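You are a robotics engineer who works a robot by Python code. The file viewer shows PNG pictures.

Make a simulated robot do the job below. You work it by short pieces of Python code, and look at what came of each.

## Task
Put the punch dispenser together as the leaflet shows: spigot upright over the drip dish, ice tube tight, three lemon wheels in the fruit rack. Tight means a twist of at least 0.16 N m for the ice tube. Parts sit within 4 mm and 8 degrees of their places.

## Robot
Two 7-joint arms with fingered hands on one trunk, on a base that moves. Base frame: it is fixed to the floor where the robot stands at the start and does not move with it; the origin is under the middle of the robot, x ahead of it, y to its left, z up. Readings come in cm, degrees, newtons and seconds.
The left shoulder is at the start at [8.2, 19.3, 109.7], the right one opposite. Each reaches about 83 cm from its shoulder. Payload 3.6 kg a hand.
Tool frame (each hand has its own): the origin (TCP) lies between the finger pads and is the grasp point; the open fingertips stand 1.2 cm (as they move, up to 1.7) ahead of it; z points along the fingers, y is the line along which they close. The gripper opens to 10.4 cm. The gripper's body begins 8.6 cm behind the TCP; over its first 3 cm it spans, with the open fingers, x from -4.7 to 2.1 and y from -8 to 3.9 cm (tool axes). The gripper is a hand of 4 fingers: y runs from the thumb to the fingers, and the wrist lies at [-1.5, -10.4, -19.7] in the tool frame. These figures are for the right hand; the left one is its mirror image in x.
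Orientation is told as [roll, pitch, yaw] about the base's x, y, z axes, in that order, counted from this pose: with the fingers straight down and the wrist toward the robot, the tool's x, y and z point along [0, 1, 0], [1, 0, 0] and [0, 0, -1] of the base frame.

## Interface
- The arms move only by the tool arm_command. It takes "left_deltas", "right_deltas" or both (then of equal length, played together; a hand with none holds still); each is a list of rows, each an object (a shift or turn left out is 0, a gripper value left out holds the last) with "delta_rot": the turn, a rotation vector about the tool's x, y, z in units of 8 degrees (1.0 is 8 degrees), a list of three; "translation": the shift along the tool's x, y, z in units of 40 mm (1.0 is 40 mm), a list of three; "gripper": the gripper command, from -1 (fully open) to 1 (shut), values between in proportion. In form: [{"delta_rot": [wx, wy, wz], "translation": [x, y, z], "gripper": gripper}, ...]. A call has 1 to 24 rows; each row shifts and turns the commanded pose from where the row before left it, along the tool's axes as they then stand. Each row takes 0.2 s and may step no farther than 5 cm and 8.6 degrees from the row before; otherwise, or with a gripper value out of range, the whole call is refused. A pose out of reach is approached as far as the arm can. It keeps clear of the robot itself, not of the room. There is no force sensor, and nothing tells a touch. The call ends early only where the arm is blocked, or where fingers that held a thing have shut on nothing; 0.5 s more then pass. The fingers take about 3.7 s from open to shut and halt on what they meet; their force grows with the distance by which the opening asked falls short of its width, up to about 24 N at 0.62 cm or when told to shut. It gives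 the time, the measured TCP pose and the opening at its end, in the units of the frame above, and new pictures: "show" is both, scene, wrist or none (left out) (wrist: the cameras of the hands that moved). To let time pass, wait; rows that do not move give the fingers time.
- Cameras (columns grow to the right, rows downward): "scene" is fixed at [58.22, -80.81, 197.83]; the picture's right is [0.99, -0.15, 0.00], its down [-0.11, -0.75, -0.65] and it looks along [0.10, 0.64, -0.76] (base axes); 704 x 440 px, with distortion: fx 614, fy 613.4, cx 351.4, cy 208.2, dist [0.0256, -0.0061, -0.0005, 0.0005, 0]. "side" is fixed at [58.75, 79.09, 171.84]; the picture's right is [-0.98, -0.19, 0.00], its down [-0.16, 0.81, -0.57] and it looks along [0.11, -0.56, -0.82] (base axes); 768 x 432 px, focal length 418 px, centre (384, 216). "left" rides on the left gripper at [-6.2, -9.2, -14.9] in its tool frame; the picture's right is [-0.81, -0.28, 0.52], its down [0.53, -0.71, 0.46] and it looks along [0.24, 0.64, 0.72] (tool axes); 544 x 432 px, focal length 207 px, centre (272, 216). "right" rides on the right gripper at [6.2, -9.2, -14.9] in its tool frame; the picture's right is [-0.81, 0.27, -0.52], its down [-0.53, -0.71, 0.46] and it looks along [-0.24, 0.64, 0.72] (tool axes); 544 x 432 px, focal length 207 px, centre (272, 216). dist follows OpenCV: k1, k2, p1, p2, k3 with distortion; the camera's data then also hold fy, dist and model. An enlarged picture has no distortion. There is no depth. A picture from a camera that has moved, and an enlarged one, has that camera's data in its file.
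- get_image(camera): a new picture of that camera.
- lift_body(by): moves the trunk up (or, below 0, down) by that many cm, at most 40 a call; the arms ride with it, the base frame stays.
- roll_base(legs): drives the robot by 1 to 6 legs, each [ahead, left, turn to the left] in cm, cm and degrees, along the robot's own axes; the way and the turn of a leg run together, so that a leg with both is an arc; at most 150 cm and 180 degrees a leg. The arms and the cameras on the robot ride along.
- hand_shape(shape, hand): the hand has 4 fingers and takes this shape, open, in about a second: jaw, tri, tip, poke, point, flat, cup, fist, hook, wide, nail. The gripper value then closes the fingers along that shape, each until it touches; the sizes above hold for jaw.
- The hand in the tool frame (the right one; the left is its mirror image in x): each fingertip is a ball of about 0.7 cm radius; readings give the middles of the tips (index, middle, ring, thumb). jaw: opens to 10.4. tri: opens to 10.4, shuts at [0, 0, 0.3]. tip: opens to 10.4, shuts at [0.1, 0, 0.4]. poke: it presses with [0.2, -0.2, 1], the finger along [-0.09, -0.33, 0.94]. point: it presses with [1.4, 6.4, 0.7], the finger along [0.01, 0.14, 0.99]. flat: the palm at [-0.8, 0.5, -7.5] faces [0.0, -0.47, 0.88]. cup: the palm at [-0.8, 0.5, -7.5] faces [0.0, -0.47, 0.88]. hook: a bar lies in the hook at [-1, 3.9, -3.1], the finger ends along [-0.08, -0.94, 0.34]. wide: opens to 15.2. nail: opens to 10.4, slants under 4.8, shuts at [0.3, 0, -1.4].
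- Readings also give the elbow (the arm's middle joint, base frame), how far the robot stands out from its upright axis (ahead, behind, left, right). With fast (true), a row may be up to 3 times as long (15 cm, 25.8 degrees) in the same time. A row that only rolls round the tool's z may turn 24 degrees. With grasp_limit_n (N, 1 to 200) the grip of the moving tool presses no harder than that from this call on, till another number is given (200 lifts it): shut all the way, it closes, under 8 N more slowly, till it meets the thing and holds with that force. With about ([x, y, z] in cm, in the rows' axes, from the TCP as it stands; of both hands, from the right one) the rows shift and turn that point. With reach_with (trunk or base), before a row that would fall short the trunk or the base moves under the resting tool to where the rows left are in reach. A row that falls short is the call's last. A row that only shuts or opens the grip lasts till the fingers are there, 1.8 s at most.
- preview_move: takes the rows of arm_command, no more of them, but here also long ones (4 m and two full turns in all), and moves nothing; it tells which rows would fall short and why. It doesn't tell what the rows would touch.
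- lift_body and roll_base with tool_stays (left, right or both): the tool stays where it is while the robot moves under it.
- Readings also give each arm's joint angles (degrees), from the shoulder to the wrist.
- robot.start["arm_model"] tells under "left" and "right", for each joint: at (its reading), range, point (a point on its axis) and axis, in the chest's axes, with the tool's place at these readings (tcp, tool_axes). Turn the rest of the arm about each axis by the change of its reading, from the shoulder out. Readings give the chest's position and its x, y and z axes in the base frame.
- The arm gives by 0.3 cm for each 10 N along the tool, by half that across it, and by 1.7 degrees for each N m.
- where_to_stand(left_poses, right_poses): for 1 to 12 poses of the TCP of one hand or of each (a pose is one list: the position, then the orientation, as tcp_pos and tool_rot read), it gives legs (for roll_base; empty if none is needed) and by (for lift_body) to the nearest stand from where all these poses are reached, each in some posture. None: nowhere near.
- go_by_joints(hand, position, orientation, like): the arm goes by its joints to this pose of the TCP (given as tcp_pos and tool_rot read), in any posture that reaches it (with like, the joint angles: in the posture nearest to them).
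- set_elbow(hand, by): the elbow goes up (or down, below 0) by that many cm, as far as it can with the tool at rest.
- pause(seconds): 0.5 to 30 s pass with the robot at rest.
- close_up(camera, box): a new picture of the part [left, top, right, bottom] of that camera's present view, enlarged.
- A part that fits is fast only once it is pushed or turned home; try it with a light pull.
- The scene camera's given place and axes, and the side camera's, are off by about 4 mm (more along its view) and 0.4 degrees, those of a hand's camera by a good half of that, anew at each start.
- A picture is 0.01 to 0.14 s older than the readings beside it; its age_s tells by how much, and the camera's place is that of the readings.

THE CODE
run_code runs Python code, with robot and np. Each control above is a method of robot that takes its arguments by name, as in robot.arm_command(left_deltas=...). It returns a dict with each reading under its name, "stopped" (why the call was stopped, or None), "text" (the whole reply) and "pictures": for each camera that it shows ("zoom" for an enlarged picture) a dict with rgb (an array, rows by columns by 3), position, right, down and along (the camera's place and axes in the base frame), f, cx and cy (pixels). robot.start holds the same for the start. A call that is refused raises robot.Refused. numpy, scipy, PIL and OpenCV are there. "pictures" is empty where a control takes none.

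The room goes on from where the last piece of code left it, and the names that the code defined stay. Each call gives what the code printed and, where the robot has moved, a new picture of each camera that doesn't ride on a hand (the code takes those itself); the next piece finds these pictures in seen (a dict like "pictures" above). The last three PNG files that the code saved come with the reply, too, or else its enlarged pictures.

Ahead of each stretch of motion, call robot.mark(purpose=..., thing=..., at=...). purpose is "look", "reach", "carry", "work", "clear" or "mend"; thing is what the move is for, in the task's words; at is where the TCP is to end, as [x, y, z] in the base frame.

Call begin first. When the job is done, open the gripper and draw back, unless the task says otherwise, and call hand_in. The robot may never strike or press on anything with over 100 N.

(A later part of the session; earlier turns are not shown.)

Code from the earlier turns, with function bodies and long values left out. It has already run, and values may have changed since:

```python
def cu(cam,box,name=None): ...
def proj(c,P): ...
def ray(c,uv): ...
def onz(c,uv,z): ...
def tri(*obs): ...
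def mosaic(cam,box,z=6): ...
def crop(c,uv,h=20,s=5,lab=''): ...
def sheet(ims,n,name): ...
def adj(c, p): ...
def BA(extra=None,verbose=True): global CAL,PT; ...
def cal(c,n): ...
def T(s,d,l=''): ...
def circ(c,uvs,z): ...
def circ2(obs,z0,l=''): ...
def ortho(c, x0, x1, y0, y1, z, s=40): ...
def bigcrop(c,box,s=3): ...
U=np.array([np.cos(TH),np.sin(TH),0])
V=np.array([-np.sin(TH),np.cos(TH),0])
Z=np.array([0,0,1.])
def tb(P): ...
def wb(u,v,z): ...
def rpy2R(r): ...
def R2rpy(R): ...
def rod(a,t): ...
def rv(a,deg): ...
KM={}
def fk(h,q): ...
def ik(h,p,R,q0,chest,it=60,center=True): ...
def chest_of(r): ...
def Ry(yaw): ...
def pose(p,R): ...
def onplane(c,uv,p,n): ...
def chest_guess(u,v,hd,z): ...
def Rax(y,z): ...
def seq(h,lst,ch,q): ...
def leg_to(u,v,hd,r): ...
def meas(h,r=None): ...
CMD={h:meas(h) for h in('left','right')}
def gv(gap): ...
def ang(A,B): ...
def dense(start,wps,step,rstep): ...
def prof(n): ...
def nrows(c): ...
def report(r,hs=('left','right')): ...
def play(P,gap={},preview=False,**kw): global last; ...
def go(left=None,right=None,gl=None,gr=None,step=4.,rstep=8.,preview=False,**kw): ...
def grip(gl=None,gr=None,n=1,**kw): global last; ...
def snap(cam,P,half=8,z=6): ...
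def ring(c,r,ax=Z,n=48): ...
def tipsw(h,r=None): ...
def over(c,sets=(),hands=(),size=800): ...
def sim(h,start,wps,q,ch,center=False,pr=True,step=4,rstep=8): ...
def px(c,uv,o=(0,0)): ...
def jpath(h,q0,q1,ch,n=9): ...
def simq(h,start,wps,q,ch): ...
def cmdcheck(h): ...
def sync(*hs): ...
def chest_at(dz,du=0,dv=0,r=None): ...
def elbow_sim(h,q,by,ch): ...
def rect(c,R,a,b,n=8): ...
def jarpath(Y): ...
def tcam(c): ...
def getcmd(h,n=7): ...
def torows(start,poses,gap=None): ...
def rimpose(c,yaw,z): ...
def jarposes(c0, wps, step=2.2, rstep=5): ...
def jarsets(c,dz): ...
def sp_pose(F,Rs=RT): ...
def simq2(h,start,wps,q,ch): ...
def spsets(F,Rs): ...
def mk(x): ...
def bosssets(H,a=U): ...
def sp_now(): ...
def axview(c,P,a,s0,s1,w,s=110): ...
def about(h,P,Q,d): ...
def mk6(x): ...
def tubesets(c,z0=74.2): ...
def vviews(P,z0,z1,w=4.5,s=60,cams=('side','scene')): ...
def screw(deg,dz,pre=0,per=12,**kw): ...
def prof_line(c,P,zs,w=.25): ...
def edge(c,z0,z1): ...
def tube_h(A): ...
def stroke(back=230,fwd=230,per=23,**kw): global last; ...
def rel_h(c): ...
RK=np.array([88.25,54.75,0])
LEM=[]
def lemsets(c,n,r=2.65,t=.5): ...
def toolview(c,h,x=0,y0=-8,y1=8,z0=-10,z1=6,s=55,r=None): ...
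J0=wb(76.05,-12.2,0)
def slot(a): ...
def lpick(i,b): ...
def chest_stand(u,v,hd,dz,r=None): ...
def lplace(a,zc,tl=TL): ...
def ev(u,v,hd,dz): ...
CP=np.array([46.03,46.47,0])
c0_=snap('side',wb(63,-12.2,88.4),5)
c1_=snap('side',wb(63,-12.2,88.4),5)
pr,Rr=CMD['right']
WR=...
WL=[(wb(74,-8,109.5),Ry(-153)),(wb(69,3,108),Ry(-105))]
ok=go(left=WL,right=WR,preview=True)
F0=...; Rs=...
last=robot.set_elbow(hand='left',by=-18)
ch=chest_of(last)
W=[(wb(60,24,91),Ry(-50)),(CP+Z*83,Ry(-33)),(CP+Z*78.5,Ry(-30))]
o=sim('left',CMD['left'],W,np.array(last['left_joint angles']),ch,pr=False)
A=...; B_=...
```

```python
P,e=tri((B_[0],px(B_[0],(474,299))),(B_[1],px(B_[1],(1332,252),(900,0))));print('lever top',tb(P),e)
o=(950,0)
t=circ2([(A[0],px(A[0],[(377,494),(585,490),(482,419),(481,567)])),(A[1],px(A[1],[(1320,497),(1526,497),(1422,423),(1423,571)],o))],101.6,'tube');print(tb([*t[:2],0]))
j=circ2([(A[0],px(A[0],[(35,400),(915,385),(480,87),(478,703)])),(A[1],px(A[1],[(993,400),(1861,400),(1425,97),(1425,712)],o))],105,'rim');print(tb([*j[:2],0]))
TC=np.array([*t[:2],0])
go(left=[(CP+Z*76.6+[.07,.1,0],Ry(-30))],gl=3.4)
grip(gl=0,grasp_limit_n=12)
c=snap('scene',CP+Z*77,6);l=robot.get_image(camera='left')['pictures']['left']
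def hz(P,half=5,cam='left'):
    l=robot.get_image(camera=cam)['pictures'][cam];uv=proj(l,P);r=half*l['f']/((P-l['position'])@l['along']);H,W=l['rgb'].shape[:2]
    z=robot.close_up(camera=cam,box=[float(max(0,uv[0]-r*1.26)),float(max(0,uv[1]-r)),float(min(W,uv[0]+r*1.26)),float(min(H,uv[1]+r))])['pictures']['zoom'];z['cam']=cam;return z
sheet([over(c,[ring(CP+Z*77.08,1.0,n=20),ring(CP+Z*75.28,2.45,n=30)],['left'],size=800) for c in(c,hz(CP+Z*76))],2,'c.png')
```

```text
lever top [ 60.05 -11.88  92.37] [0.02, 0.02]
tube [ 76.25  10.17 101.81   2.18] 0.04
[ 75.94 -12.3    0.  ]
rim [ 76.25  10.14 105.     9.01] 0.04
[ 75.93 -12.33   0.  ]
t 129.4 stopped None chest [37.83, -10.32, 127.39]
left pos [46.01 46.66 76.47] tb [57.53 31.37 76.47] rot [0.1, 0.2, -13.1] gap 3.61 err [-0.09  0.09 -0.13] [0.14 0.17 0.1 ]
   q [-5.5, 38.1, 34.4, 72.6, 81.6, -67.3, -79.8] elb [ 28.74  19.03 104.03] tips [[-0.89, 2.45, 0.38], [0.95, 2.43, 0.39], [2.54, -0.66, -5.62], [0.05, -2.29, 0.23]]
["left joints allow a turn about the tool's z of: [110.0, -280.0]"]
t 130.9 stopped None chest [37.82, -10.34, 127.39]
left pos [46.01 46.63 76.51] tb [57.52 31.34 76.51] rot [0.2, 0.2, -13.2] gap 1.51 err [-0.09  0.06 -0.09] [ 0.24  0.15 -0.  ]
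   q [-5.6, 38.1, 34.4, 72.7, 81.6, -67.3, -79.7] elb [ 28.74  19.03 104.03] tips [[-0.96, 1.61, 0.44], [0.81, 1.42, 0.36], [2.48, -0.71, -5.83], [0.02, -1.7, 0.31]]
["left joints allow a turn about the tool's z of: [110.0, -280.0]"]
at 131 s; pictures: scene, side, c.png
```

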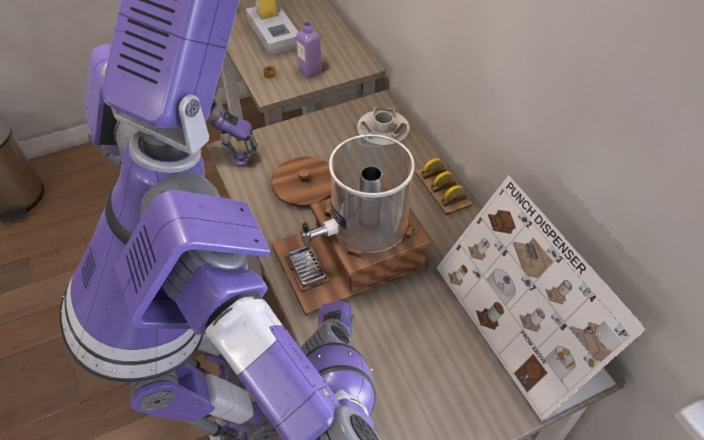

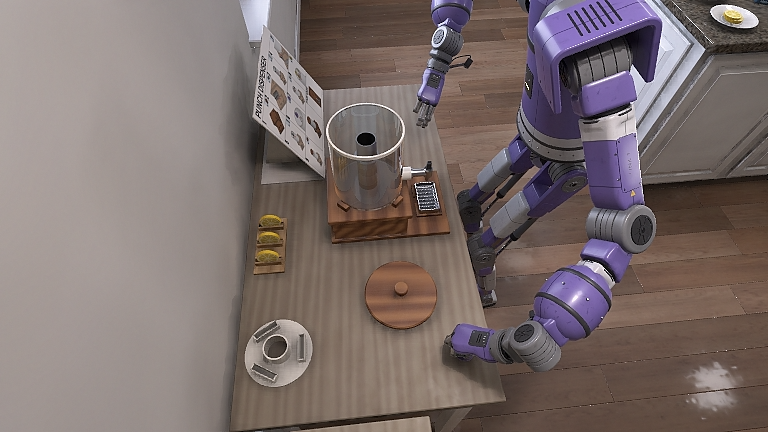

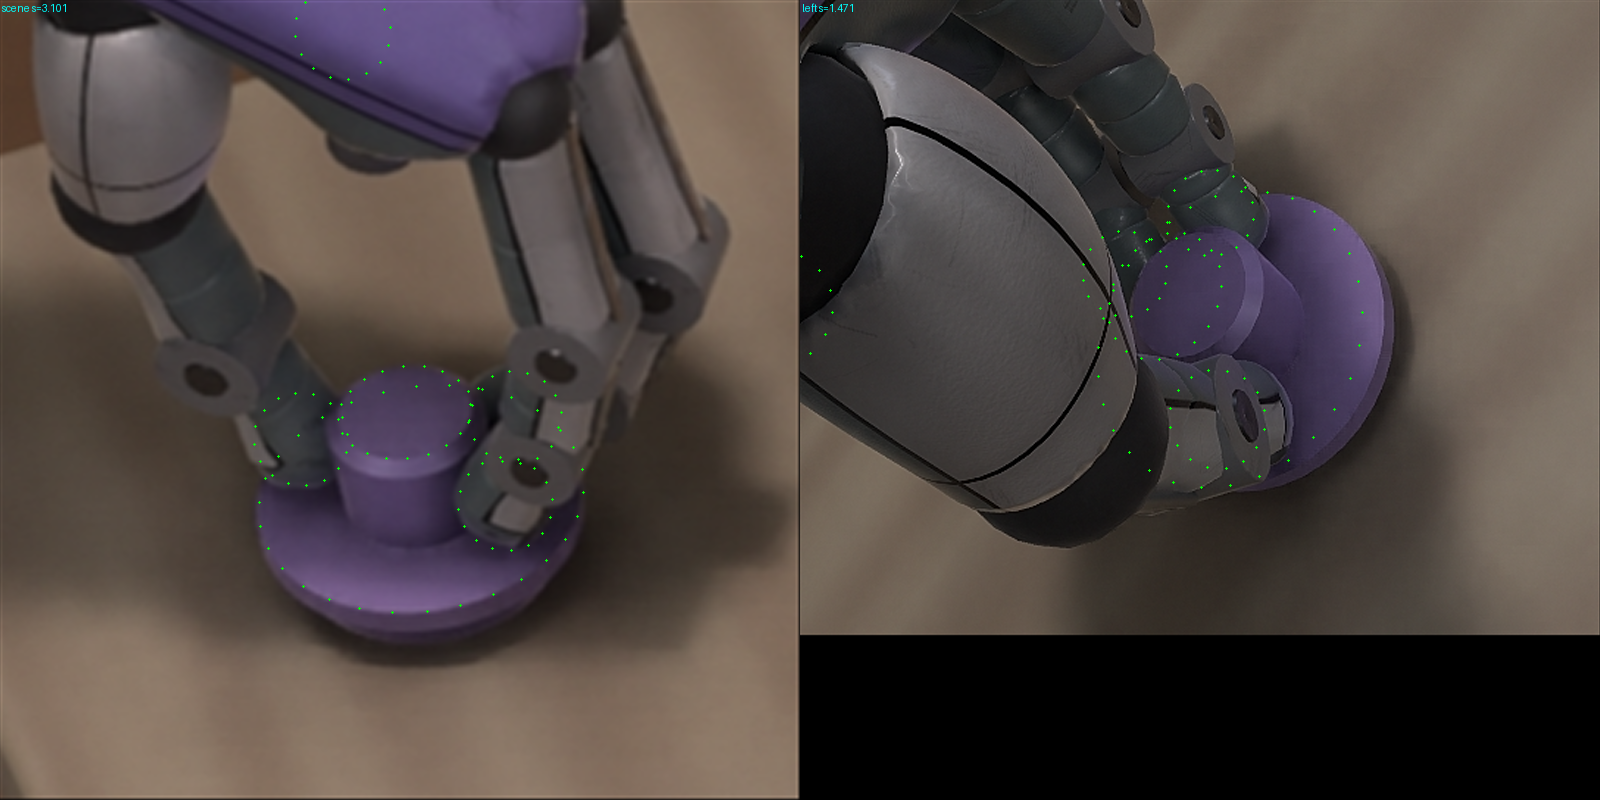

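```python
p,R=meas('left');capT=(CP+Z*75.28-p)@R;print(capT)
Rp=Ry(-20);pt=TC+Z*(101.81+1.1+.7)-Rp@capT
W=[(CP+Z*82,Ry(-30)),(wb(64,14,102.5),Ry(-30)),(wb(70.5,-.5,109.5),Ry(-25)),(wb(75.3,-10.8,108.3),Ry(-20)),(pt,Rp)]
o=sim('left',CMD['left'],W,np.array(last['left_joint angles']),ch,step=4.5)
if max(q[1] for q in o)<80 and go(left=W,preview=True,step=4.5):
    robot.mark(purpose='carry',thing='cap of the ice tube',at=[float(a) for a in pt-Z*1.4])
    go(left=W,step=4.5)
    p,R=meas('left');cc=p+R@capT
    CA=[snap('side',cc,5),snap('scene',cc,5),hz(cc)]
    sheet([over(c,[ring(cc+Z*1.8,1.0,n=20),ring(cc,2.45,n=40),ring(TC+Z*101.81,2.18)],size=900) for c in CA],2,'c.png');print(tb(cc))
```

```text
[-0.16  0.06  1.23]
[ -8  39  36  77  82 -69 -76] e 0.0 m 46 tcp [58. 31. 79.] elb [ 28.  19. 105.] wr [49. 38. 99.]
[-13  41  41  86  83 -72 -69] e 0.0 m 43 tcp [58. 31. 83.] elb [ 26.  20. 106.] wr [ 49.  38. 103.]
[-16  42  45  95  83 -74 -61] e 0.0 m 41 tcp [58. 30. 87.] elb [ 25.  21. 107.] wr [ 50.  36. 107.]
[-18  42  47 104  82 -76 -53] e 0.0 m 39 tcp [59. 27. 91.] elb [ 25.  21. 108.] wr [ 51.  34. 111.]
[-18  43  47 112  81 -77 -44] e 0.0 m 32 tcp [60. 24. 94.] elb [ 25.  21. 108.] wr [ 52.  31. 114.]
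[-17  45  47 119  80 -79 -35] e 0.0 m 25 tcp [61. 21. 97.] elb [ 26.  22. 109.] wr [ 53.  28. 117.]
[-15  49  45 125  79 -79 -25] e 0.0 m 19 tcp [ 62.  18. 100.] elb [ 27.  23. 109.] wr [ 54.  24. 119.]
[-11  53  41 130  78 -80 -15] e 0.0 m 14 tcp [ 64.  14. 102.] elb [ 29.  25. 111.] wr [ 56.  21. 122.]
[ -6  59  35 134  77 -79  -3] e 0.0 m 10 tcp [ 65.  11. 105.] elb [ 32.  26. 113.] wr [ 57.  17. 124.]
[  2  69  25 137  76 -75  10] e 0.0 m 7 tcp [ 67.   7. 107.] elb [ 35.  28. 116.] wr [ 58.  14. 127.]
[ 30  82  -6 138  75 -67  25] e 0.0 m 6 tcp [ 69.   4. 109.] elb [ 39.  29. 123.] wr [ 60.  10. 128.]
[ 51  65 -21 137  68 -84  30] e 0.0 m 7 tcp [ 70.  -0. 109.] elb [ 46.  26. 117.] wr [ 62.   6. 129.]
[ 60  54 -30 135  60 -92  36] e 0.0 m 9 tcp [ 72.  -4. 109.] elb [ 51.  23. 114.] wr [ 63.   1. 129.]
[ 65  44 -37 132  53 -97  40] e 0.0 m 12 tcp [ 74.  -8. 109.] elb [ 54.  19. 113.] wr [ 65.  -3. 129.]
[ 66  38 -43 128  46 -97  42] e 0.0 m 16 tcp [ 76. -12. 107.] elb [ 56.  16. 112.] wr [ 66.  -7. 127.]
[ 64  38 -45 127  42 -95  42] e 0.0 m 17 tcp [ 76. -12. 105.] elb [ 56.  16. 111.] wr [ 67.  -7. 125.]
at 131 s; pictures: none, as the robot has not moved
```

```python
W=[(CP+Z*80.5+U*.5,Ry(-30)),(wb(69,15,98.5),Ry(-30)),(wb(74.5,.5,108.8),Ry(-25)),(wb(75.9,-10.8,108.3),Ry(-20)),(pt,Rp)]
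o=sim('left',CMD['left'],W,np.array(last['left_joint angles']),ch,step=4.5,pr=False);print(np.round(o))
if max(q[1] for q in o)<75 and go(left=W,preview=True,step=4.5):
    robot.mark(purpose='carry',thing='cap of the ice tube',at=[float(a) for a in pt-Z*1.4])
    go(left=W,step=4.5)
    p,R=meas('left');cc=p+R@capT
    CA=[snap('side',cc,5),snap('scene',cc,5),hz(cc)]
    sheet([over(c,[ring(cc+Z*1.8,1.0,n=20),ring(cc,2.45,n=40),ring(TC+Z*101.81,2.18)],size=900) for c in CA],2,'c.png');print(tb(cc))
```

```text
[[  -8.   39.   36.   77.   82.  -69.  -76.]
 [ -11.   41.   39.   85.   82.  -71.  -68.]
 [ -12.   42.   40.   93.   81.  -73.  -60.]
 [ -11.   44.   39.  101.   79.  -74.  -51.]
 [  -9.   45.   37.  107.   77.  -74.  -42.]
 [  -6.   48.   33.  112.   75.  -75.  -33.]
 [  -2.   51.   28.  117.   73.  -76.  -24.]
 [   5.   54.   23.  121.   71.  -77.  -15.]
 [  13.   58.   16.  124.   70.  -79.   -5.]
 [  25.   60.    6.  126.   69.  -81.    4.]
 [  39.   59.   -6.  127.   67.  -85.   13.]
 [  50.   54.  -16.  128.   63.  -91.   21.]
 [  57.   47.  -24.  129.   56.  -96.   28.]
 [  61.   39.  -31.  129.   50. -100.   34.]
 [  62.   34.  -37.  128.   43. -101.   38.]
 [  60.   34.  -39.  127.   40.  -98.   38.]]
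16 rows: every row is in reach
left fingertips at the last pose, as now bent (base frame): [[77.7, 9.3, 104.5], [77.6, 11.0, 104.5], [75.6, 12.8, 110.8], [74.6, 10.4, 104.6]]
t 134.5 stopped None chest [37.8, -10.31, 127.39]
left pos [ 76.23  10.16 104.84] tb [ 75.91 -12.31 104.84] rot [0.0, 0.0, -3.1] gap 1.44 err [ 0.03 -0.17  0.  ] [0.  0.  0.1]
   q [58.1, 31.6, -37.1, 126.9, 38.2, -99.9, 36.1] elb [ 55.13  13.11 107.97] tips [[-0.9, 1.46, 0.36], [0.91, 1.27, 0.4], [2.51, -0.41, -6.59], [0.02, -1.7, 0.31]]
["left joints allow a turn about the tool's z of: [220.0, -110.0]"]
[ 75.92 -12.47 103.61]
at 135 s; pictures: scene, side, c.png
```

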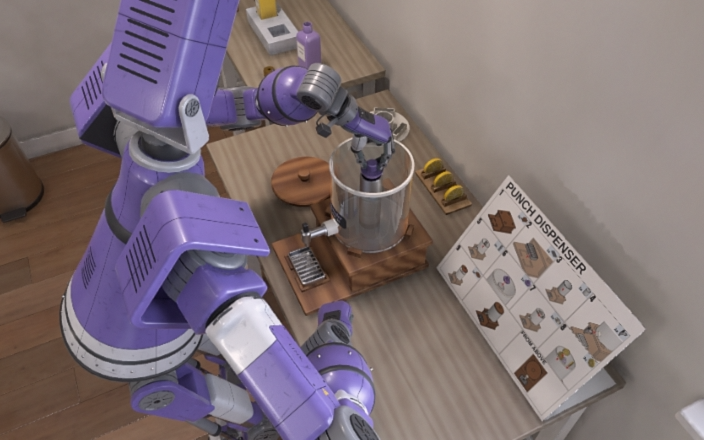

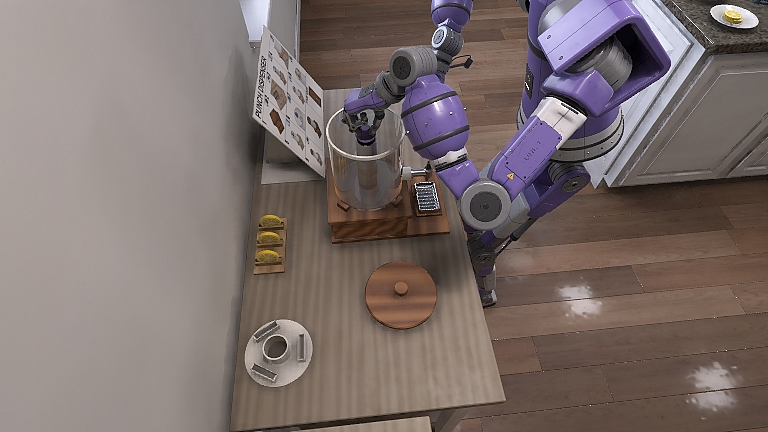

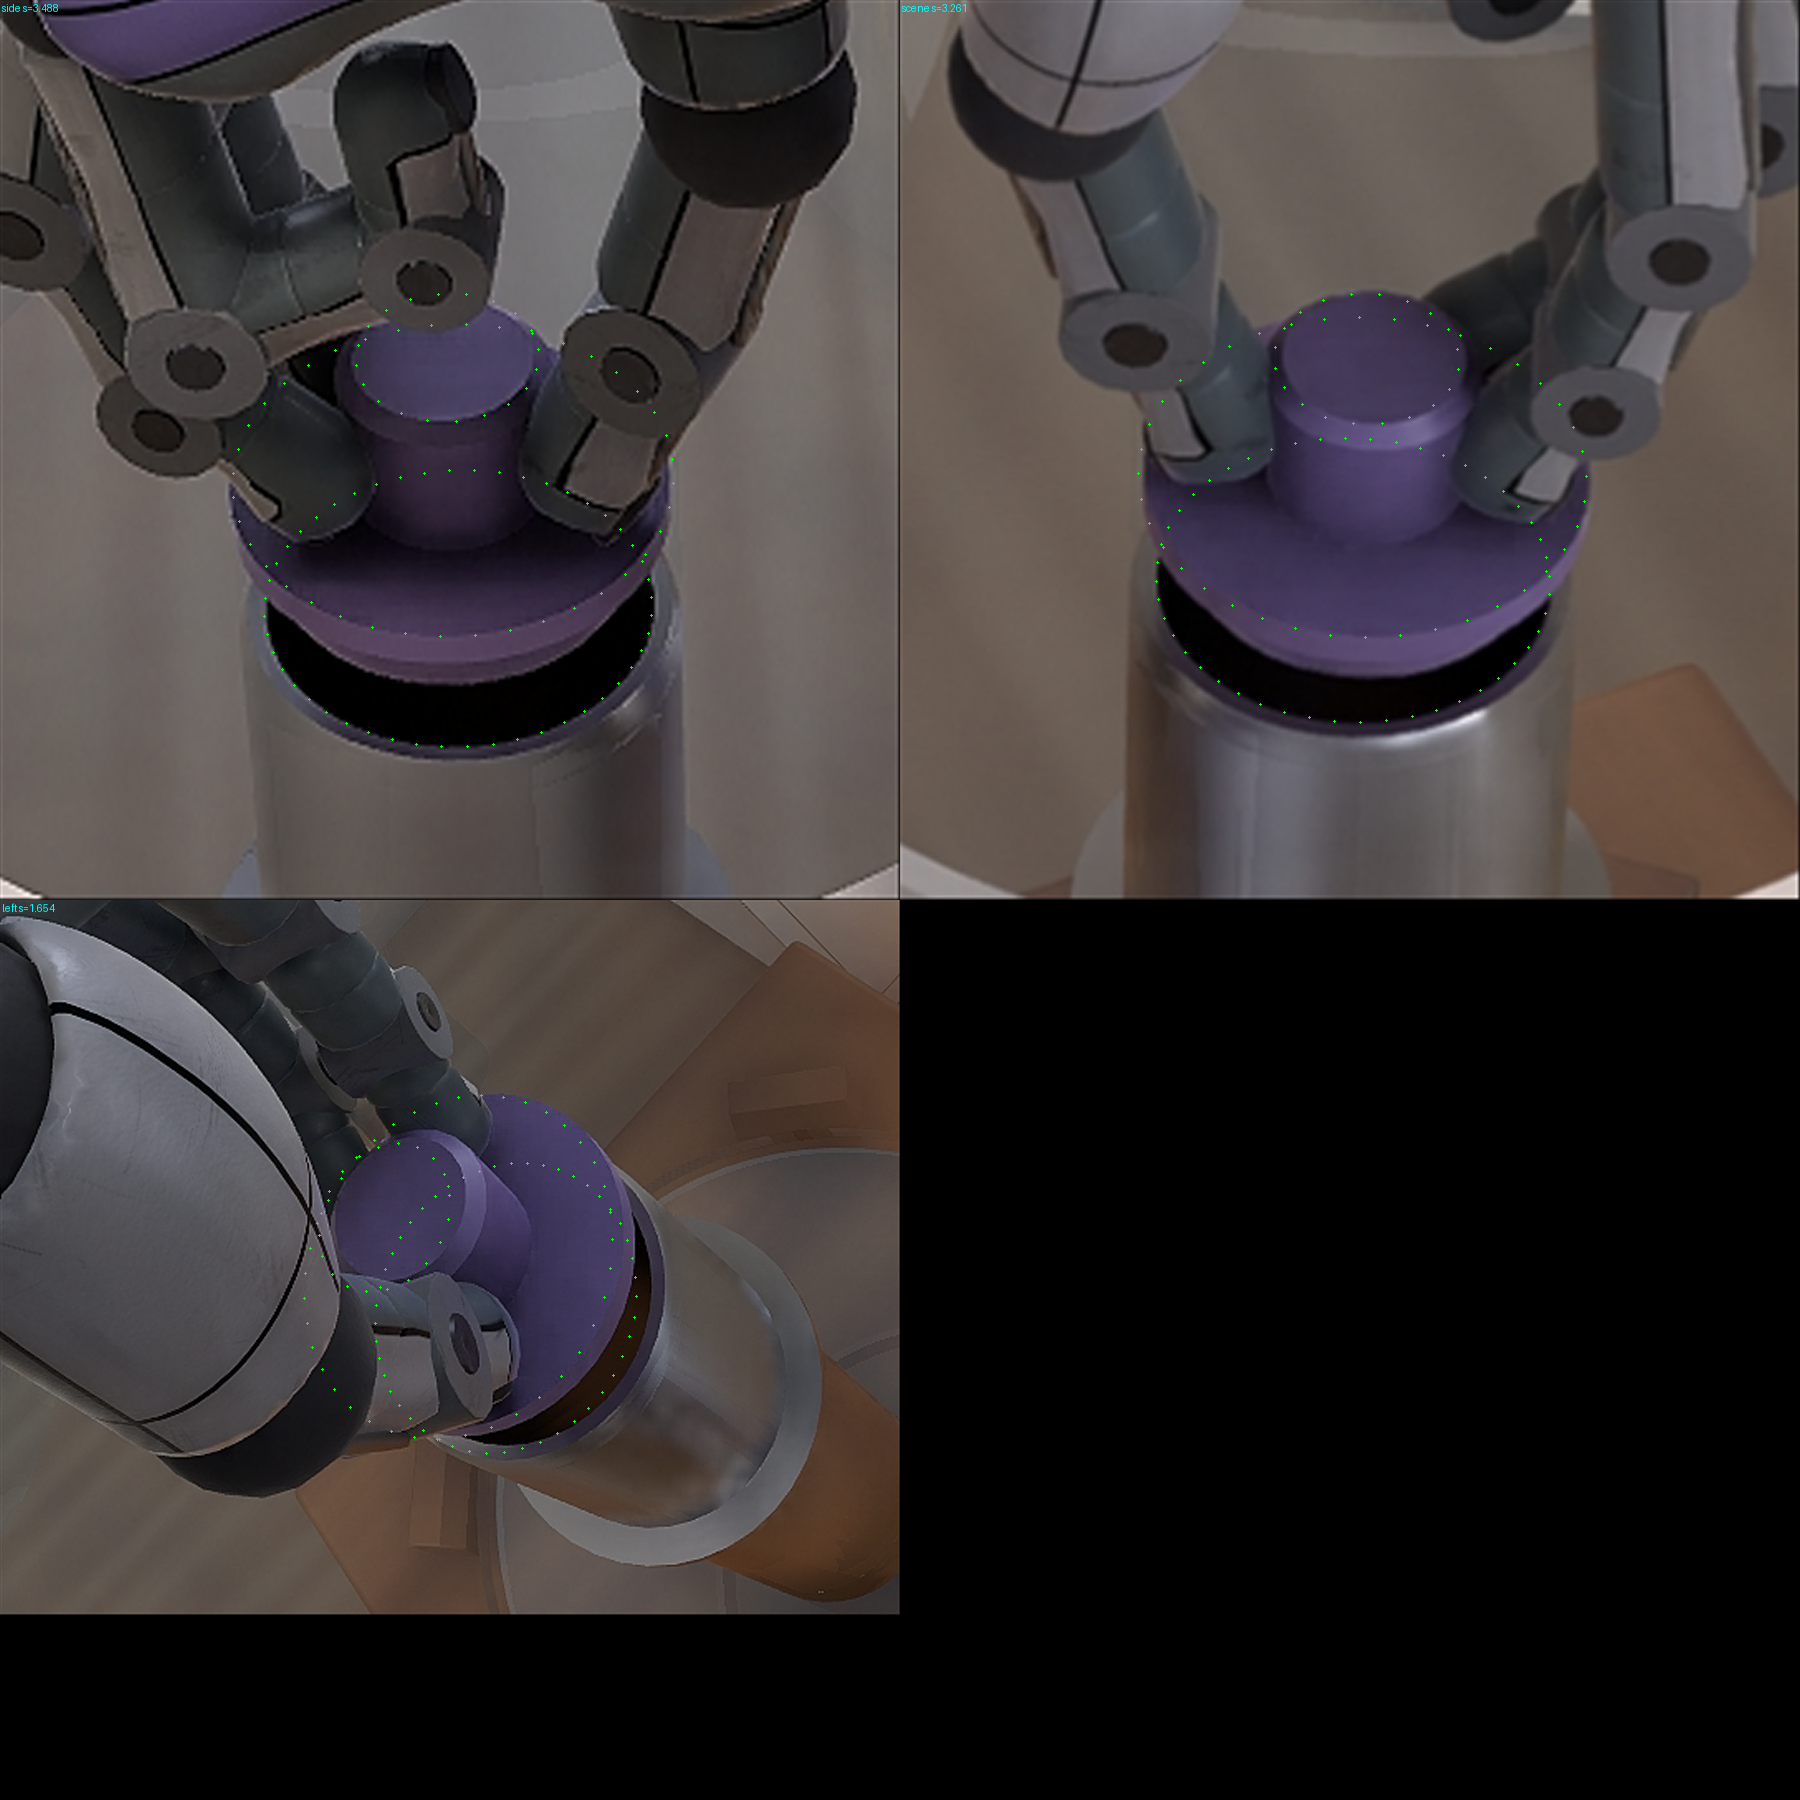

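```python
def onplane(c,uv,P,n):
    d=ray(c,uv);return c['position']+d*((P-c['position'])@n)/(d@n)
for c,uv,o,x in[(CA[0],(631,372),(0,0),.8),(CA[1],(1134,343),(900,0),-.8),(CA[0],(750,105),(0,0),0),(CA[1],(1055,75),(900,0),0),(CA[0],(858,100),(0,0),0),(CA[0],(803,205),(0,0),0),(CA[0],(765,300),(0,0),0),(CA[0],(158,428),(0,0),1.7),(CA[0],(15,235),(0,0),1.7),(CA[0],(197,365),(0,0),3.9)]:
    print(uv,(onplane(c,px(c,uv,o),p+R[:,0]*x,R[:,0])-p)@R)
p1=CMD['left'][0]+V*.13-U*.03
robot.mark(purpose='work',thing='cap (press it into the ice tube)',at=[float(a) for a in p1-Z*1.5])
play({'left':[(p1-Z*d,Rp) for d in(.4,.9,1.3,1.7,2.0)]})
def capcheck():
    global CA
    p,R=meas('left');cc=TC+Z*102.21
    CA=[snap('side',cc,5),snap('scene',cc,5)]
    sheet([over(c,[ring(cc+Z*1.8,1.0,n=20),ring(cc,2.45,n=40)],size=900) for c in CA],2,'c.png');print(tb(p+R@capT))
capcheck()
```

```text
(631, 372) [ 0.8  -2.29 -1.76]
(1134, 343) [-0.8  -2.56 -1.69]
(750, 105) [-0.   -3.43 -5.03]
(1055, 75) [ 0.   -3.35 -4.95]
(858, 100) [ 0.   -4.59 -5.35]
(803, 205) [ 0.   -4.   -3.78]
(765, 300) [ 0.   -3.57 -2.35]
(158, 428) [ 1.7   2.81 -0.61]
(15, 235) [ 1.7   4.23 -3.06]
(197, 365) [ 3.9   1.52 -3.82]
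t 135.7 stopped None chest [37.89, -10.47, 127.48]
left pos [ 76.06  10.4  103.6 ] tb [ 75.82 -12.03 103.6 ] rot [-0.1, -0.3, -3.1] gap 1.44 err [-0.08 -0.05  0.76] [-0.12 -0.29  0.1 ]
   q [55.5, 32.7, -37.3, 127.1, 36.7, -97.1, 35.6] elb [ 54.06  13.69 107.17] tips [[-0.9, 1.46, 0.36], [0.91, 1.27, 0.4], [2.51, -0.41, -6.59], [-0.02, -1.42, 0.33]]
["left joints allow a turn about the tool's z of: [220.0, -30.0]"]
[ 75.83 -12.2  102.37]
at 136 s; pictures: scene, side, c.png
```

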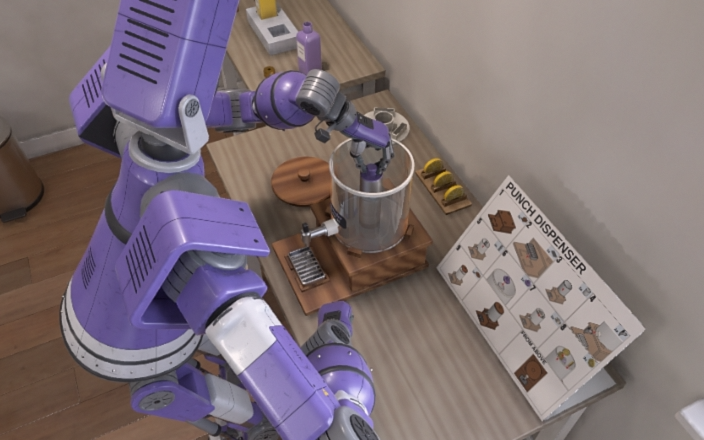

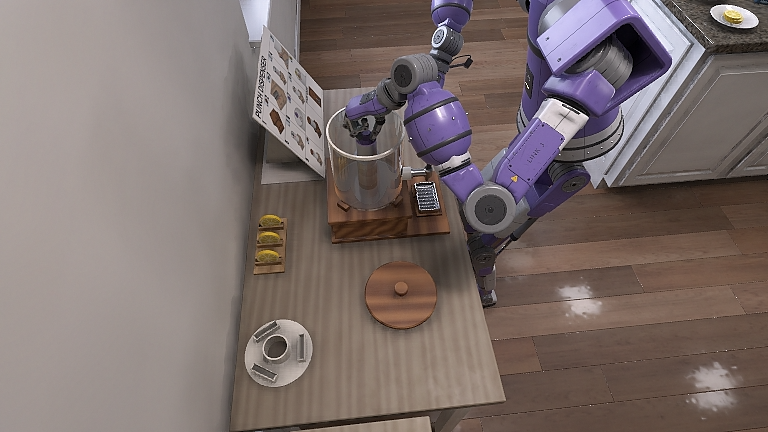

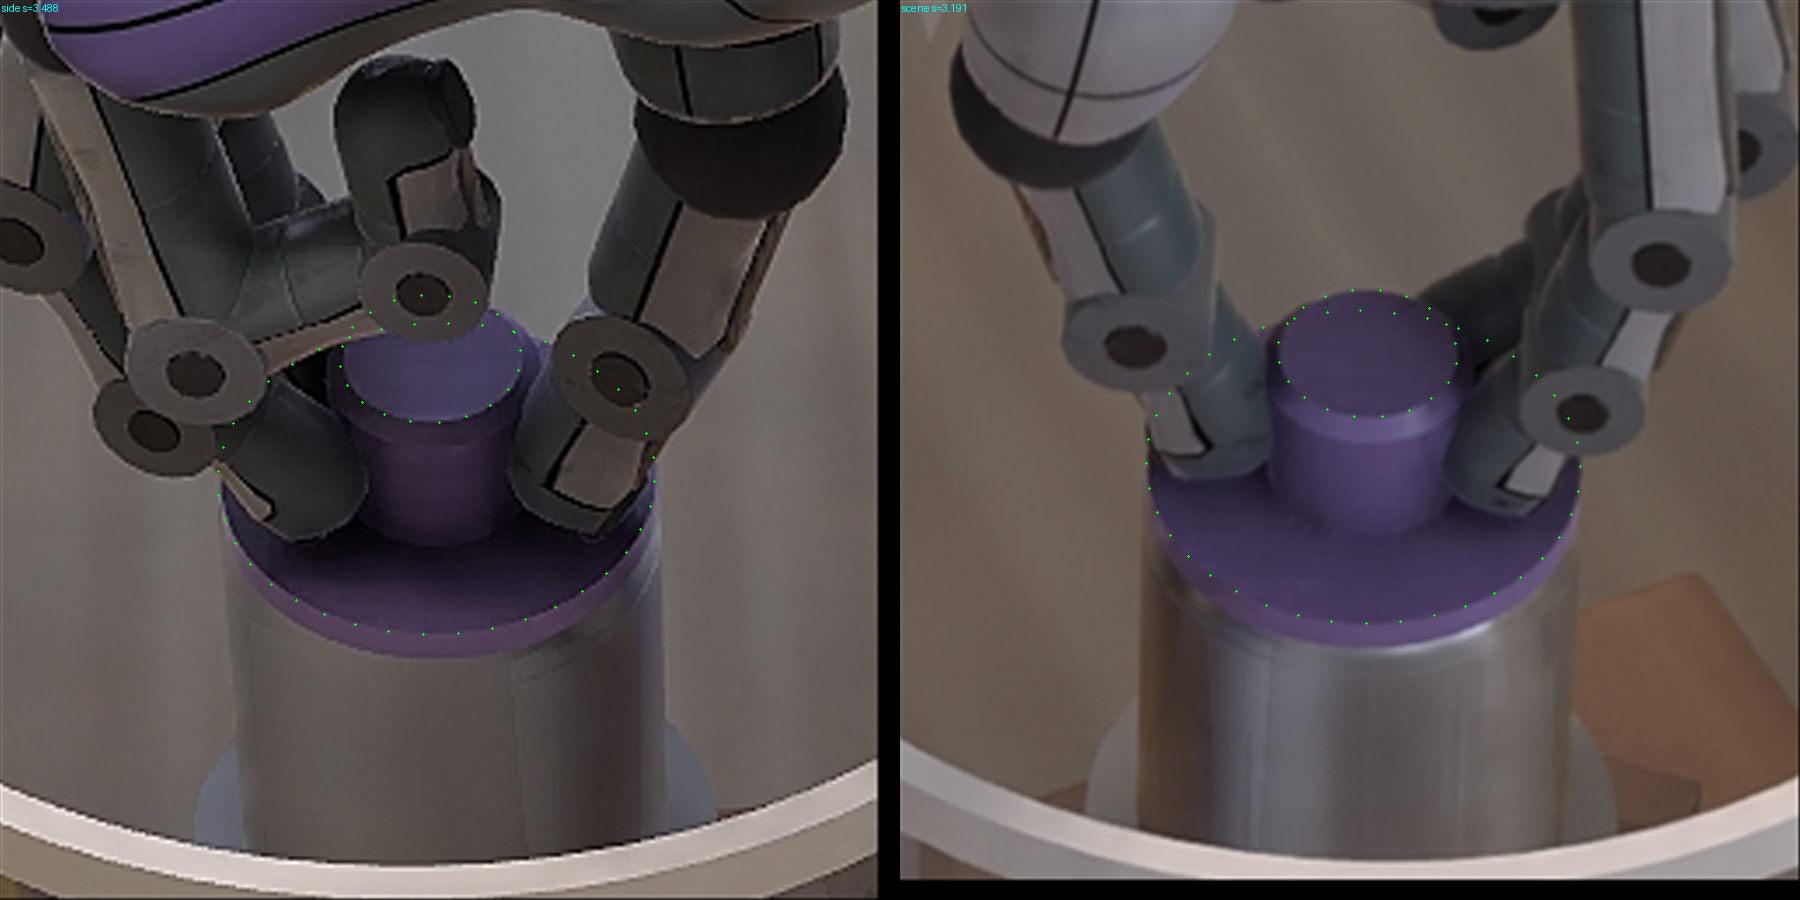

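```python
robot.mark(purpose='work',thing='cap (light pull to check the fit)',at=[float(a) for a in p1-Z*1.0])
play({'left':[(p1-Z*d,Rp) for d in(1.4,1.0)]})
capcheck()
```

```text
t 136.6 stopped None chest [37.97, -10.32, 127.34]
left pos [ 76.01  10.63 103.65] tb [ 75.84 -11.79 103.65] rot [-0.1, 0.2, -3.2] gap 1.49 err [-0.13  0.18 -0.19] [-0.09  0.21  0.  ]
   q [55.9, 32.8, -37.1, 127.0, 37.4, -97.7, 35.4] elb [ 54.16  13.89 107.47] tips [[-0.73, 1.52, 0.45], [0.91, 1.27, 0.4], [2.51, -0.41, -6.59], [-0.02, -1.63, 0.3]]
["left joints allow a turn about the tool's z of: [220.0, -30.0]"]
[ 75.84 -11.96 102.42]
at 137 s; pictures: scene, side, c.png
```

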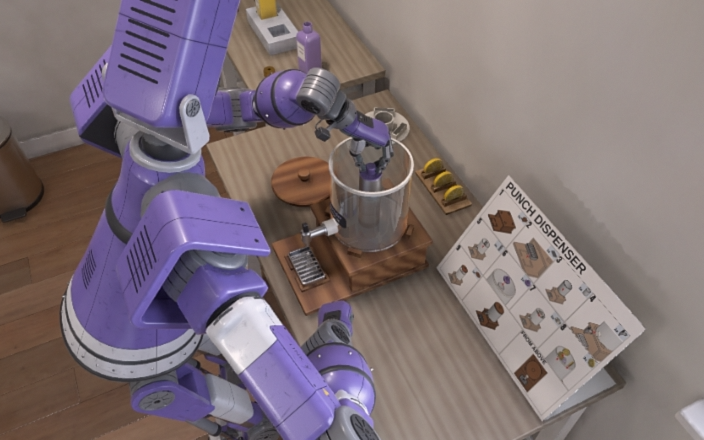

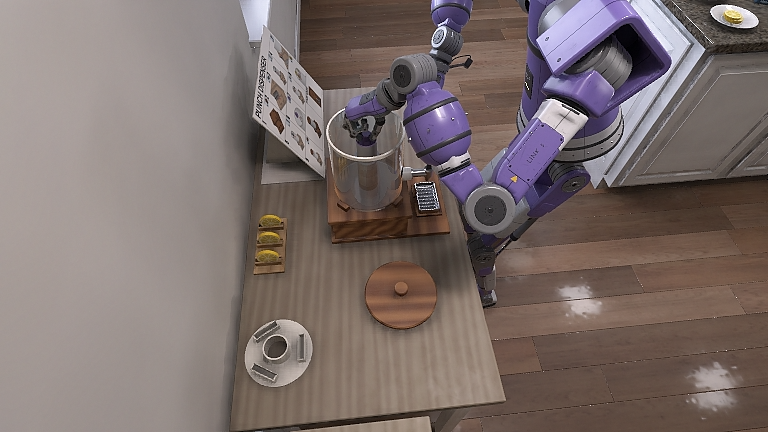

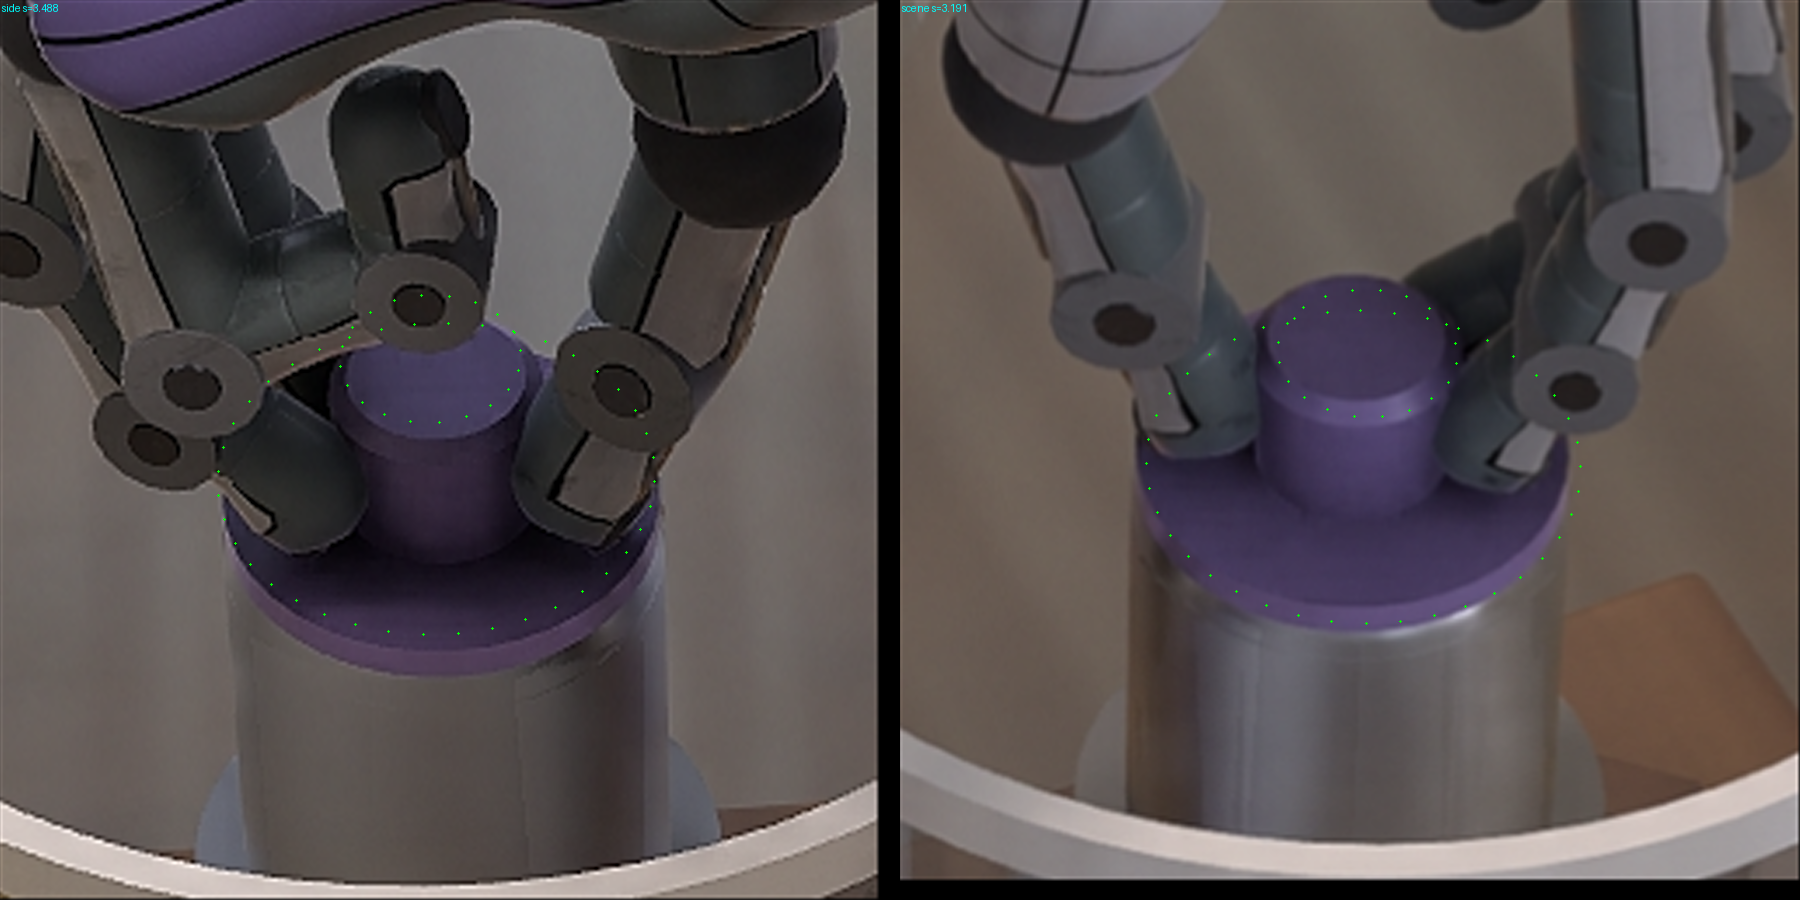

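```python
J0=wb(75.9,-12.03,0)
def lplace(a,zc,tl=4):
    R=Ry(a-180)@rv([1,0,0],tl);return slot(a)+Z*(zc+2.05)-R[:,2]*.35,R
def lpick(i,b,tl=4):
    R0=rv(V,-b)@Ry(-90);R=R0@rv([1,0,0],tl);return LEM[i]-R0[:,2]*2.05-R[:,2]*.35,R
def Rl(yaw,b,tl=4): return rv(V,-b)@Ry(yaw)@rv([1,0,0],tl)
def seg(start,W,q,c):
    f,n=dense(start,W,6,12);we=0;wm=99;q2=0
    for a in prof(nrows(n)):
        p,R=f(a);q,e,m=ik('left',p,R,q,c,it=8,center=False);we=max(we,e);wm=min(wm,m);q2=max(q2,q[1])
    return q,'e%.1f m%.0f q2max%.0f'%(we,wm,q2)
def lemway(i,a,b):
    pk,Rk=lpick(i,b);yaw=a-180;pp,Rp_=lplace(a,100.3);hi=lplace(a,108.8)[0]
    mid=wb(91,tb(pk)[1]*.7+tb(pp)[1]*.3+2,104)
    return [(pk,Rk),(pk+Z*4.5,Rk),(mid,Rl(-90+(yaw+90)*.35,b*.45)),(hi*.72+mid*.28+Z*2.2,Rl(-90+(yaw+90)*.8,b*.1)),(pp+Z*6,Rp_),(pp,Rp_)]
def whole(u,v,hd,dz=0,b=35,eb=0):
    c=chest_stand(u,v,hd,dz);q=ik('left',wb(76,-10,109.5),Ry(-15),np.array(last['left_joint angles']),chest_of(last),center=False)[0]
    t,R,_,_=fk('left',q);s=(c[0]+c[1]@t,c[1]@R);print('stand',u,v,hd,dz,tb(s[0]))
    def run(nm,W):
        nonlocal q,s
        q,t=seg(s,W,q,c);s=W[-1];print('  ',nm,t,np.round(q).astype(int),'elb',np.round(tb(c[0]+c[1]@fk('left',q)[2][3])))
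    run('rack',[(wb(84,3,107),Ry(-20)),(RK+Z*85,Ry(0)),(RK+Z*77.7,Ry(0))])
    run('rackpl',[(RK+Z*85,Ry(0)),(wb(85,4,110),Ry(0)),(J0+Z*109,Ry(0)),(J0+Z*100,Ry(0))])
    back=[(J0+Z*108,Ry(-10)),(wb(88,-2,106),Rl(-50,15))]
    for i,a in enumerate((180,60,-60)):
        W=lemway(i,a,b);run('pick',back+[W[1],W[0]])
        if eb and i==2: q=elbow_sim('left',q,eb,c)
        run('place%d'%a,W[1:]);back=W[-2:1:-1]
whole(33.5,-5,-22)
whole(34,-3,-28)
```

```text
stand 33.5 -5 -22 0 [ 78.94 -11.58 109.5 ]
   rack e0.0 m7 q2max61 [ 38  43  -8  50  44 -39   0] elb [ 62.  27. 106.]
   rackpl e2.9 m0 q2max60 [  83   37  -80  129   36 -109  102] elb [ 73.  17. 116.]
   pick e0.0 m5 q2max70 [ 65  46 -75  57 110 -20 -97] elb [ 69.  23. 112.]
   place180 e0.0 m4 q2max71 [  98   34  -90  136   53 -109  119] elb [ 75.  15. 123.]
   pick e0.0 m4 q2max73 [ 73  41 -88  56 106 -14 -84] elb [ 71.  20. 113.]
   place60 e0.0 m41 q2max61 [108  55 -98 103 117 -63 -58] elb [ 72.  26. 127.]
   pick e0.0 m41 q2max62 [ 78  33 -97  53  99 -11 -70] elb [ 72.  16. 113.]
   place-60 e0.2 m0 q2max44 [ 111   10 -104   70  110 -110 -159] elb [ 74.   2. 128.]
stand 34 -3 -28 0 [ 78.5  -14.29 109.5 ]
   rack e0.0 m7 q2max62 [ 25  46   1  60  41 -41   8] elb [ 62.  29. 106.]
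   rackpl e3.0 m0 q2max65 [  87   40  -84  131   39 -110  110] elb [ 76.  16. 118.]
   pick e0.0 m4 q2max76 [ 68  54 -85  65 111 -11 -88] elb [ 72.  25. 114.]
   place180 e0.0 m5 q2max78 [ 106   35  -98  137   58 -106  128] elb [ 78.  13. 126.]
   pick e0.0 m5 q2max79 [  87   46 -119   64   64    2  -21] elb [ 75.  20. 117.]
   place60 e38.9 m0 q2max53 [ 141   49 -144  108  -37   42  108] elb [ 74.  23. 137.]
   pick e0.3 m0 q2max58 [  94   34 -136   61  -67   -7  127] elb [ 77.  14. 119.]
   place-60 e0.0 m3 q2max49 [ 115   14 -111   73  -63  105   24] elb [ 76.   2. 130.]
at 137 s; pictures: none, as the robot has not moved
```

```python
def seg(start,W,q,c):
    f,n=dense(start,W,6,12);we=0;wm=99;q2=0;q6=-999;lo,hi=KM['left']['rg'].T
    for a in prof(nrows(n)):
        p,R=f(a);q,e,m=ik('left',p,R,q,c,it=8,center=False);we=max(we,e);q2=max(q2,q[1]);q6=max(q6,q[5])
        if m<wm: wm=m;j=np.argmin(np.minimum(q-lo,hi-q))+1
    return q,'e%.1f m%.0f(j%d) q2max%.0f q6max%.0f'%(we,wm,j,q2,q6)
def whole(u,v,hd,dz=0,b=20,e0=8,eb=0,ry=0,order=((0,180),(1,60),(2,-60))):
    c=chest_stand(u,v,hd,dz);q=ik('left',wb(76,-10,109.5),Ry(-15),np.array(last['left_joint angles']),chest_of(last),center=False)[0]
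    t,R,_,_=fk('left',q);s=(c[0]+c[1]@t,c[1]@R);print('stand',u,v,hd,dz,b,e0,tb(s[0]))
    def run(nm,W):
        nonlocal q,s
        q,t=seg(s,W,q,c);s=W[-1];print('  ',nm,t,np.round(q).astype(int),'elb',np.round(tb(c[0]+c[1]@fk('left',q)[2][3])))
    if e0: q=elbow_sim('left',q,e0,c)
    run('rack',[(wb(86,1,106),Ry(-20)),(RK+Z*85,Ry(ry)),(RK+Z*77.7,Ry(ry))])
    run('rackpl',[(RK+Z*85,Ry(ry)),(wb(87,2,109),Ry(ry)),(J0+Z*109,Ry(ry)),(J0+Z*100,Ry(ry))])
    back=[(J0+Z*108,Ry(ry-10)),(wb(88,-4,107),Rl(-50,b/2))]
    for i,a in order:
        W=lemway(i,a,b);run('pick',back+[W[1],W[0]])
        if eb and a==-60: q=elbow_sim('left',q,eb,c)
        run('place%d'%a,W[1:]);back=W[-2:1:-1]
whole(33.5,-5,-22,b=25)
whole(34,-4,-26,b=18)
whole(34,-4,-26,b=18,e0=0,ry=-30)
whole(34.5,-3,-30,b=12,e0=6,ry=-30)
```

```text
stand 33.5 -5 -22 0 25 8 [ 78.94 -11.58 109.5 ]
   rack e0.0 m15(j4) q2max80 q6max-25 [ 51  57 -56  50  64 -25  20] elb [ 65.  30. 112.]
   rackpl e1.8 m0(j6) q2max79 q6max-28 [  83   37  -80  129   36 -109  103] elb [ 73.  17. 117.]
   pick e0.0 m5(j6) q2max66 q6max-35 [ 68  40 -69  44 110 -36 -98] elb [ 70.  20. 112.]
   place180 e0.0 m1(j6) q2max70 q6max-36 [  95   34  -87  136   52 -111  117] elb [ 75.  15. 121.]
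   pick e0.0 m1(j6) q2max72 q6max-33 [ 72  35 -75  43 108 -33 -91] elb [ 71.  17. 112.]
   place60 e0.0 m39(j6) q2max60 q6max-33 [ 96  55 -83 103 110 -69 -55] elb [ 72.  26. 123.]
   pick e0.0 m37(j4) q2max60 q6max-31 [ 74  28 -77  39 104 -31 -86] elb [ 72.  13. 112.]
   place-60 e1.1 m0(j6) q2max40 q6max-31 [ 111   10 -104   70  110 -110 -159] elb [ 74.   2. 128.]
stand 34 -4 -26 0 18 8 [ 78.87 -13.73 109.5 ]
   rack e0.0 m13(j4) q2max87 q6max-22 [ 47  64 -60  57  60 -22  34] elb [ 66.  32. 114.]
   rackpl e1.9 m0(j6) q2max86 q6max-25 [  86   39  -83  131   38 -110  108] elb [ 75.  17. 118.]
   pick e0.0 m4(j6) q2max70 q6max-41 [ 70  42 -70  40 114 -43 -96] elb [ 73.  19. 112.]
   place180 e0.0 m0(j6) q2max75 q6max-41 [  96   35  -88  138   53 -112  121] elb [ 77.  14. 122.]
   pick e0.0 m0(j6) q2max76 q6max-39 [ 73  37 -75  39 112 -40 -89] elb [ 73.  16. 112.]
   place60 e0.0 m37(j4) q2max64 q6max-40 [ 95  60 -82 107 109 -68 -52] elb [ 73.  26. 124.]
   pick e0.0 m32(j4) q2max65 q6max-38 [ 75  29 -76  34 109 -39 -86] elb [ 74.  12. 112.]
   place-60 e1.0 m0(j6) q2max44 q6max-38 [ 110   15 -102   73  110 -110 -155] elb [ 76.   3. 128.]
stand 34 -4 -26 0 18 0 [ 78.87 -13.73 109.5 ]
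   rack e0.0 m7(j6) q2max64 q6max-47 [ 41  46  -3  36  78 -47 -57] elb [ 66.  27. 108.]
   rackpl e0.0 m2(j6) q2max73 q6max-49 [ 54  41 -48 135  28 -99  58] elb [ 69.  21. 108.]
   pick e0.0 m8(j4) q2max59 q6max-53 [ 60  36 -36  40  85 -53 -93] elb [ 71.  18. 109.]
   place180 e2.5 m0(j6) q2max65 q6max-55 [  95   35  -87  138   52 -113  121] elb [ 77.  14. 121.]
   pick e0.1 m0(j6) q2max76 q6max-39 [ 73  37 -74  39 111 -40 -89] elb [ 73.  16. 112.]
   place60 e0.0 m37(j4) q2max64 q6max-40 [ 95  59 -81 107 109 -68 -52] elb [ 73.  26. 123.]
   pick e0.0 m32(j4) q2max65 q6max-39 [ 75  29 -76  34 108 -39 -86] elb [ 74.  12. 112.]
   place-60 e1.1 m0(j6) q2max44 q6max-39 [ 110   15 -102   73  110 -110 -155] elb [ 76.   3. 128.]
stand 34.5 -3 -30 0 12 6 [ 78.58 -15.84 109.5 ]
   rack e0.0 m11(j4) q2max98 q6max-26 [ 37  63 -43  45 119 -30 -55] elb [ 67.  31. 113.]
   rackpl e0.0 m4(j6) q2max99 q6max-28 [ 57  46 -52 137  30 -99  65] elb [ 72.  21. 110.]
   pick e0.0 m5(j4) q2max66 q6max-57 [ 61  39 -39  37  90 -57 -92] elb [ 73.  18. 110.]
   place180 e2.4 m0(j6) q2max73 q6max-58 [  97   37  -89  139   55 -114  126] elb [ 78.  13. 122.]
   pick e0.1 m0(j6) q2max81 q6max-42 [ 74  38 -76  35 117 -45 -89] elb [ 75.  15. 113.]
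   place60 e0.0 m33(j4) q2max69 q6max-45 [ 96  64 -84 111 109 -66 -50] elb [ 75.  27. 124.]
   pick e0.0 m26(j4) q2max69 q6max-44 [ 76  30 -77  28 115 -45 -87] elb [ 75.  11. 113.]
   place-60 e0.9 m0(j6) q2max48 q6max-44 [ 109   19 -101   77  110 -110 -151] elb [ 78.   3. 127.]
at 137 s; pictures: none, as the robot has not moved
```

```python
robot.mark(purpose='clear',thing='cap',at=[float(a) for a in wb(76.5,-10,108.5)])
play({'left':[(p1-Z*1.25,Rp)]*2},{'left':4.0})
go(left=[(J0+Z*106.5,Ry(-20)),(wb(76.5,-10,108.5),Ry(-15))],gl=7.2)
leg=leg_to(33.7,-4.5,-24,last);print(leg)
robot.mark(purpose='reach',thing='fruit rack',at=[float(a) for a in RK+Z*77.7])
last=robot.roll_base(legs=[leg]);sync();report(last);ch=chest_of(last);x,y,h=last['robot x, y, heading'];print(tb([x,y,0]),h-16.8)
CMD['left']=getcmd('left',5)
A=[snap('side',J0+Z*102,10),snap('scene',J0+Z*102,10)]
sheet([over(c,[ring(J0+Z*105,9.01),ring(J0+Z*102.21,2.45,n=30),ring(J0+Z*104.01,1,n=20)],size=950) for c in A],2,'b.png')
```

```text
t 137.5 stopped None chest [37.93, -10.34, 127.37]
left pos [ 76.18  10.49 103.58] tb [ 75.96 -11.98 103.58] rot [-0.1, 0.0, -3.2] gap 2.47 err [ 0.04  0.04 -0.01] [-0.1   0.01 -0.  ]
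   q [55.8, 32.9, -37.0, 127.0, 37.3, -97.5, 35.4] elb [ 54.05  13.99 107.23] tips [[-0.87, 2.08, 0.38], [0.92, 2.03, 0.38], [2.55, -0.49, -6.55], [0.0, -2.12, 0.28]]
["left joints allow a turn about the tool's z of: [220.0, -30.0]"]
t 138.5 stopped None chest [37.92, -10.31, 127.36]
left pos [ 76.2   12.43 108.6 ] tb [ 76.54 -10.12 108.6 ] rot [-0.1, -0.2, 1.8] gap 7.14 err [ 0.07 -0.11  0.1 ] [-0.09 -0.2  -0.  ]
   q [64.4, 34.7, -36.1, 127.4, 43.3, -103.8, 41.3] elb [ 56.78  14.63 110.51] tips [[-0.81, 4.2, 0.39], [0.84, 4.24, 0.43], [2.45, -0.69, -5.49], [0.03, -4.41, 0.32]]
["left joints allow a turn about the tool's z of: [220.0, -140.0]"]
[-1.1, 16.4, -23.7]
t 140.9 stopped None chest [35.44, 4.98, 127.52]
left pos [ 79.69  10.63 108.55] tb [ 79.36 -12.86 108.55] rot [0.0, -0.1, -21.9] gap 7.15 err [0. 0. 0.] [0. 0. 0.]
   q [64.3, 34.8, -36.0, 127.4, 43.3, -103.7, 41.2] elb [ 70.79  18.   110.64] tips [[-0.81, 4.2, 0.39], [0.84, 4.24, 0.43], [2.45, -0.69, -5.49], [0.03, -4.41, 0.32]]
right pos [ 57.22 -13.89  84.83] tb [ 50.76 -29.84  84.83] rot [-14.0, -5.1, 64.0] gap 4.09 err [0. 0. 0.] [0. 0. 0.]
   q [69.6, 76.1, -112.7, 134.2, -4.4, -22.5, 33.7] elb [ 24.18 -54.06 119.57] tips [[0.91, 2.8, 0.49], [-0.78, 2.79, 0.42], [-2.46, -0.64, -5.51], [-0.03, -2.91, 0.33]]
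[33.83 -4.93  0.  ] -23.8
left cmd-meas [ 0.   -0.04  0.02] [-0.08  0.09  0.14] res 0.05 tips [-0.14  0.12 -0.    0.03  0.06 -0.04  0.01  0.03 -0.02 -0.02  0.01 -0.03]
at 141 s; pictures: scene, side, b.png
```

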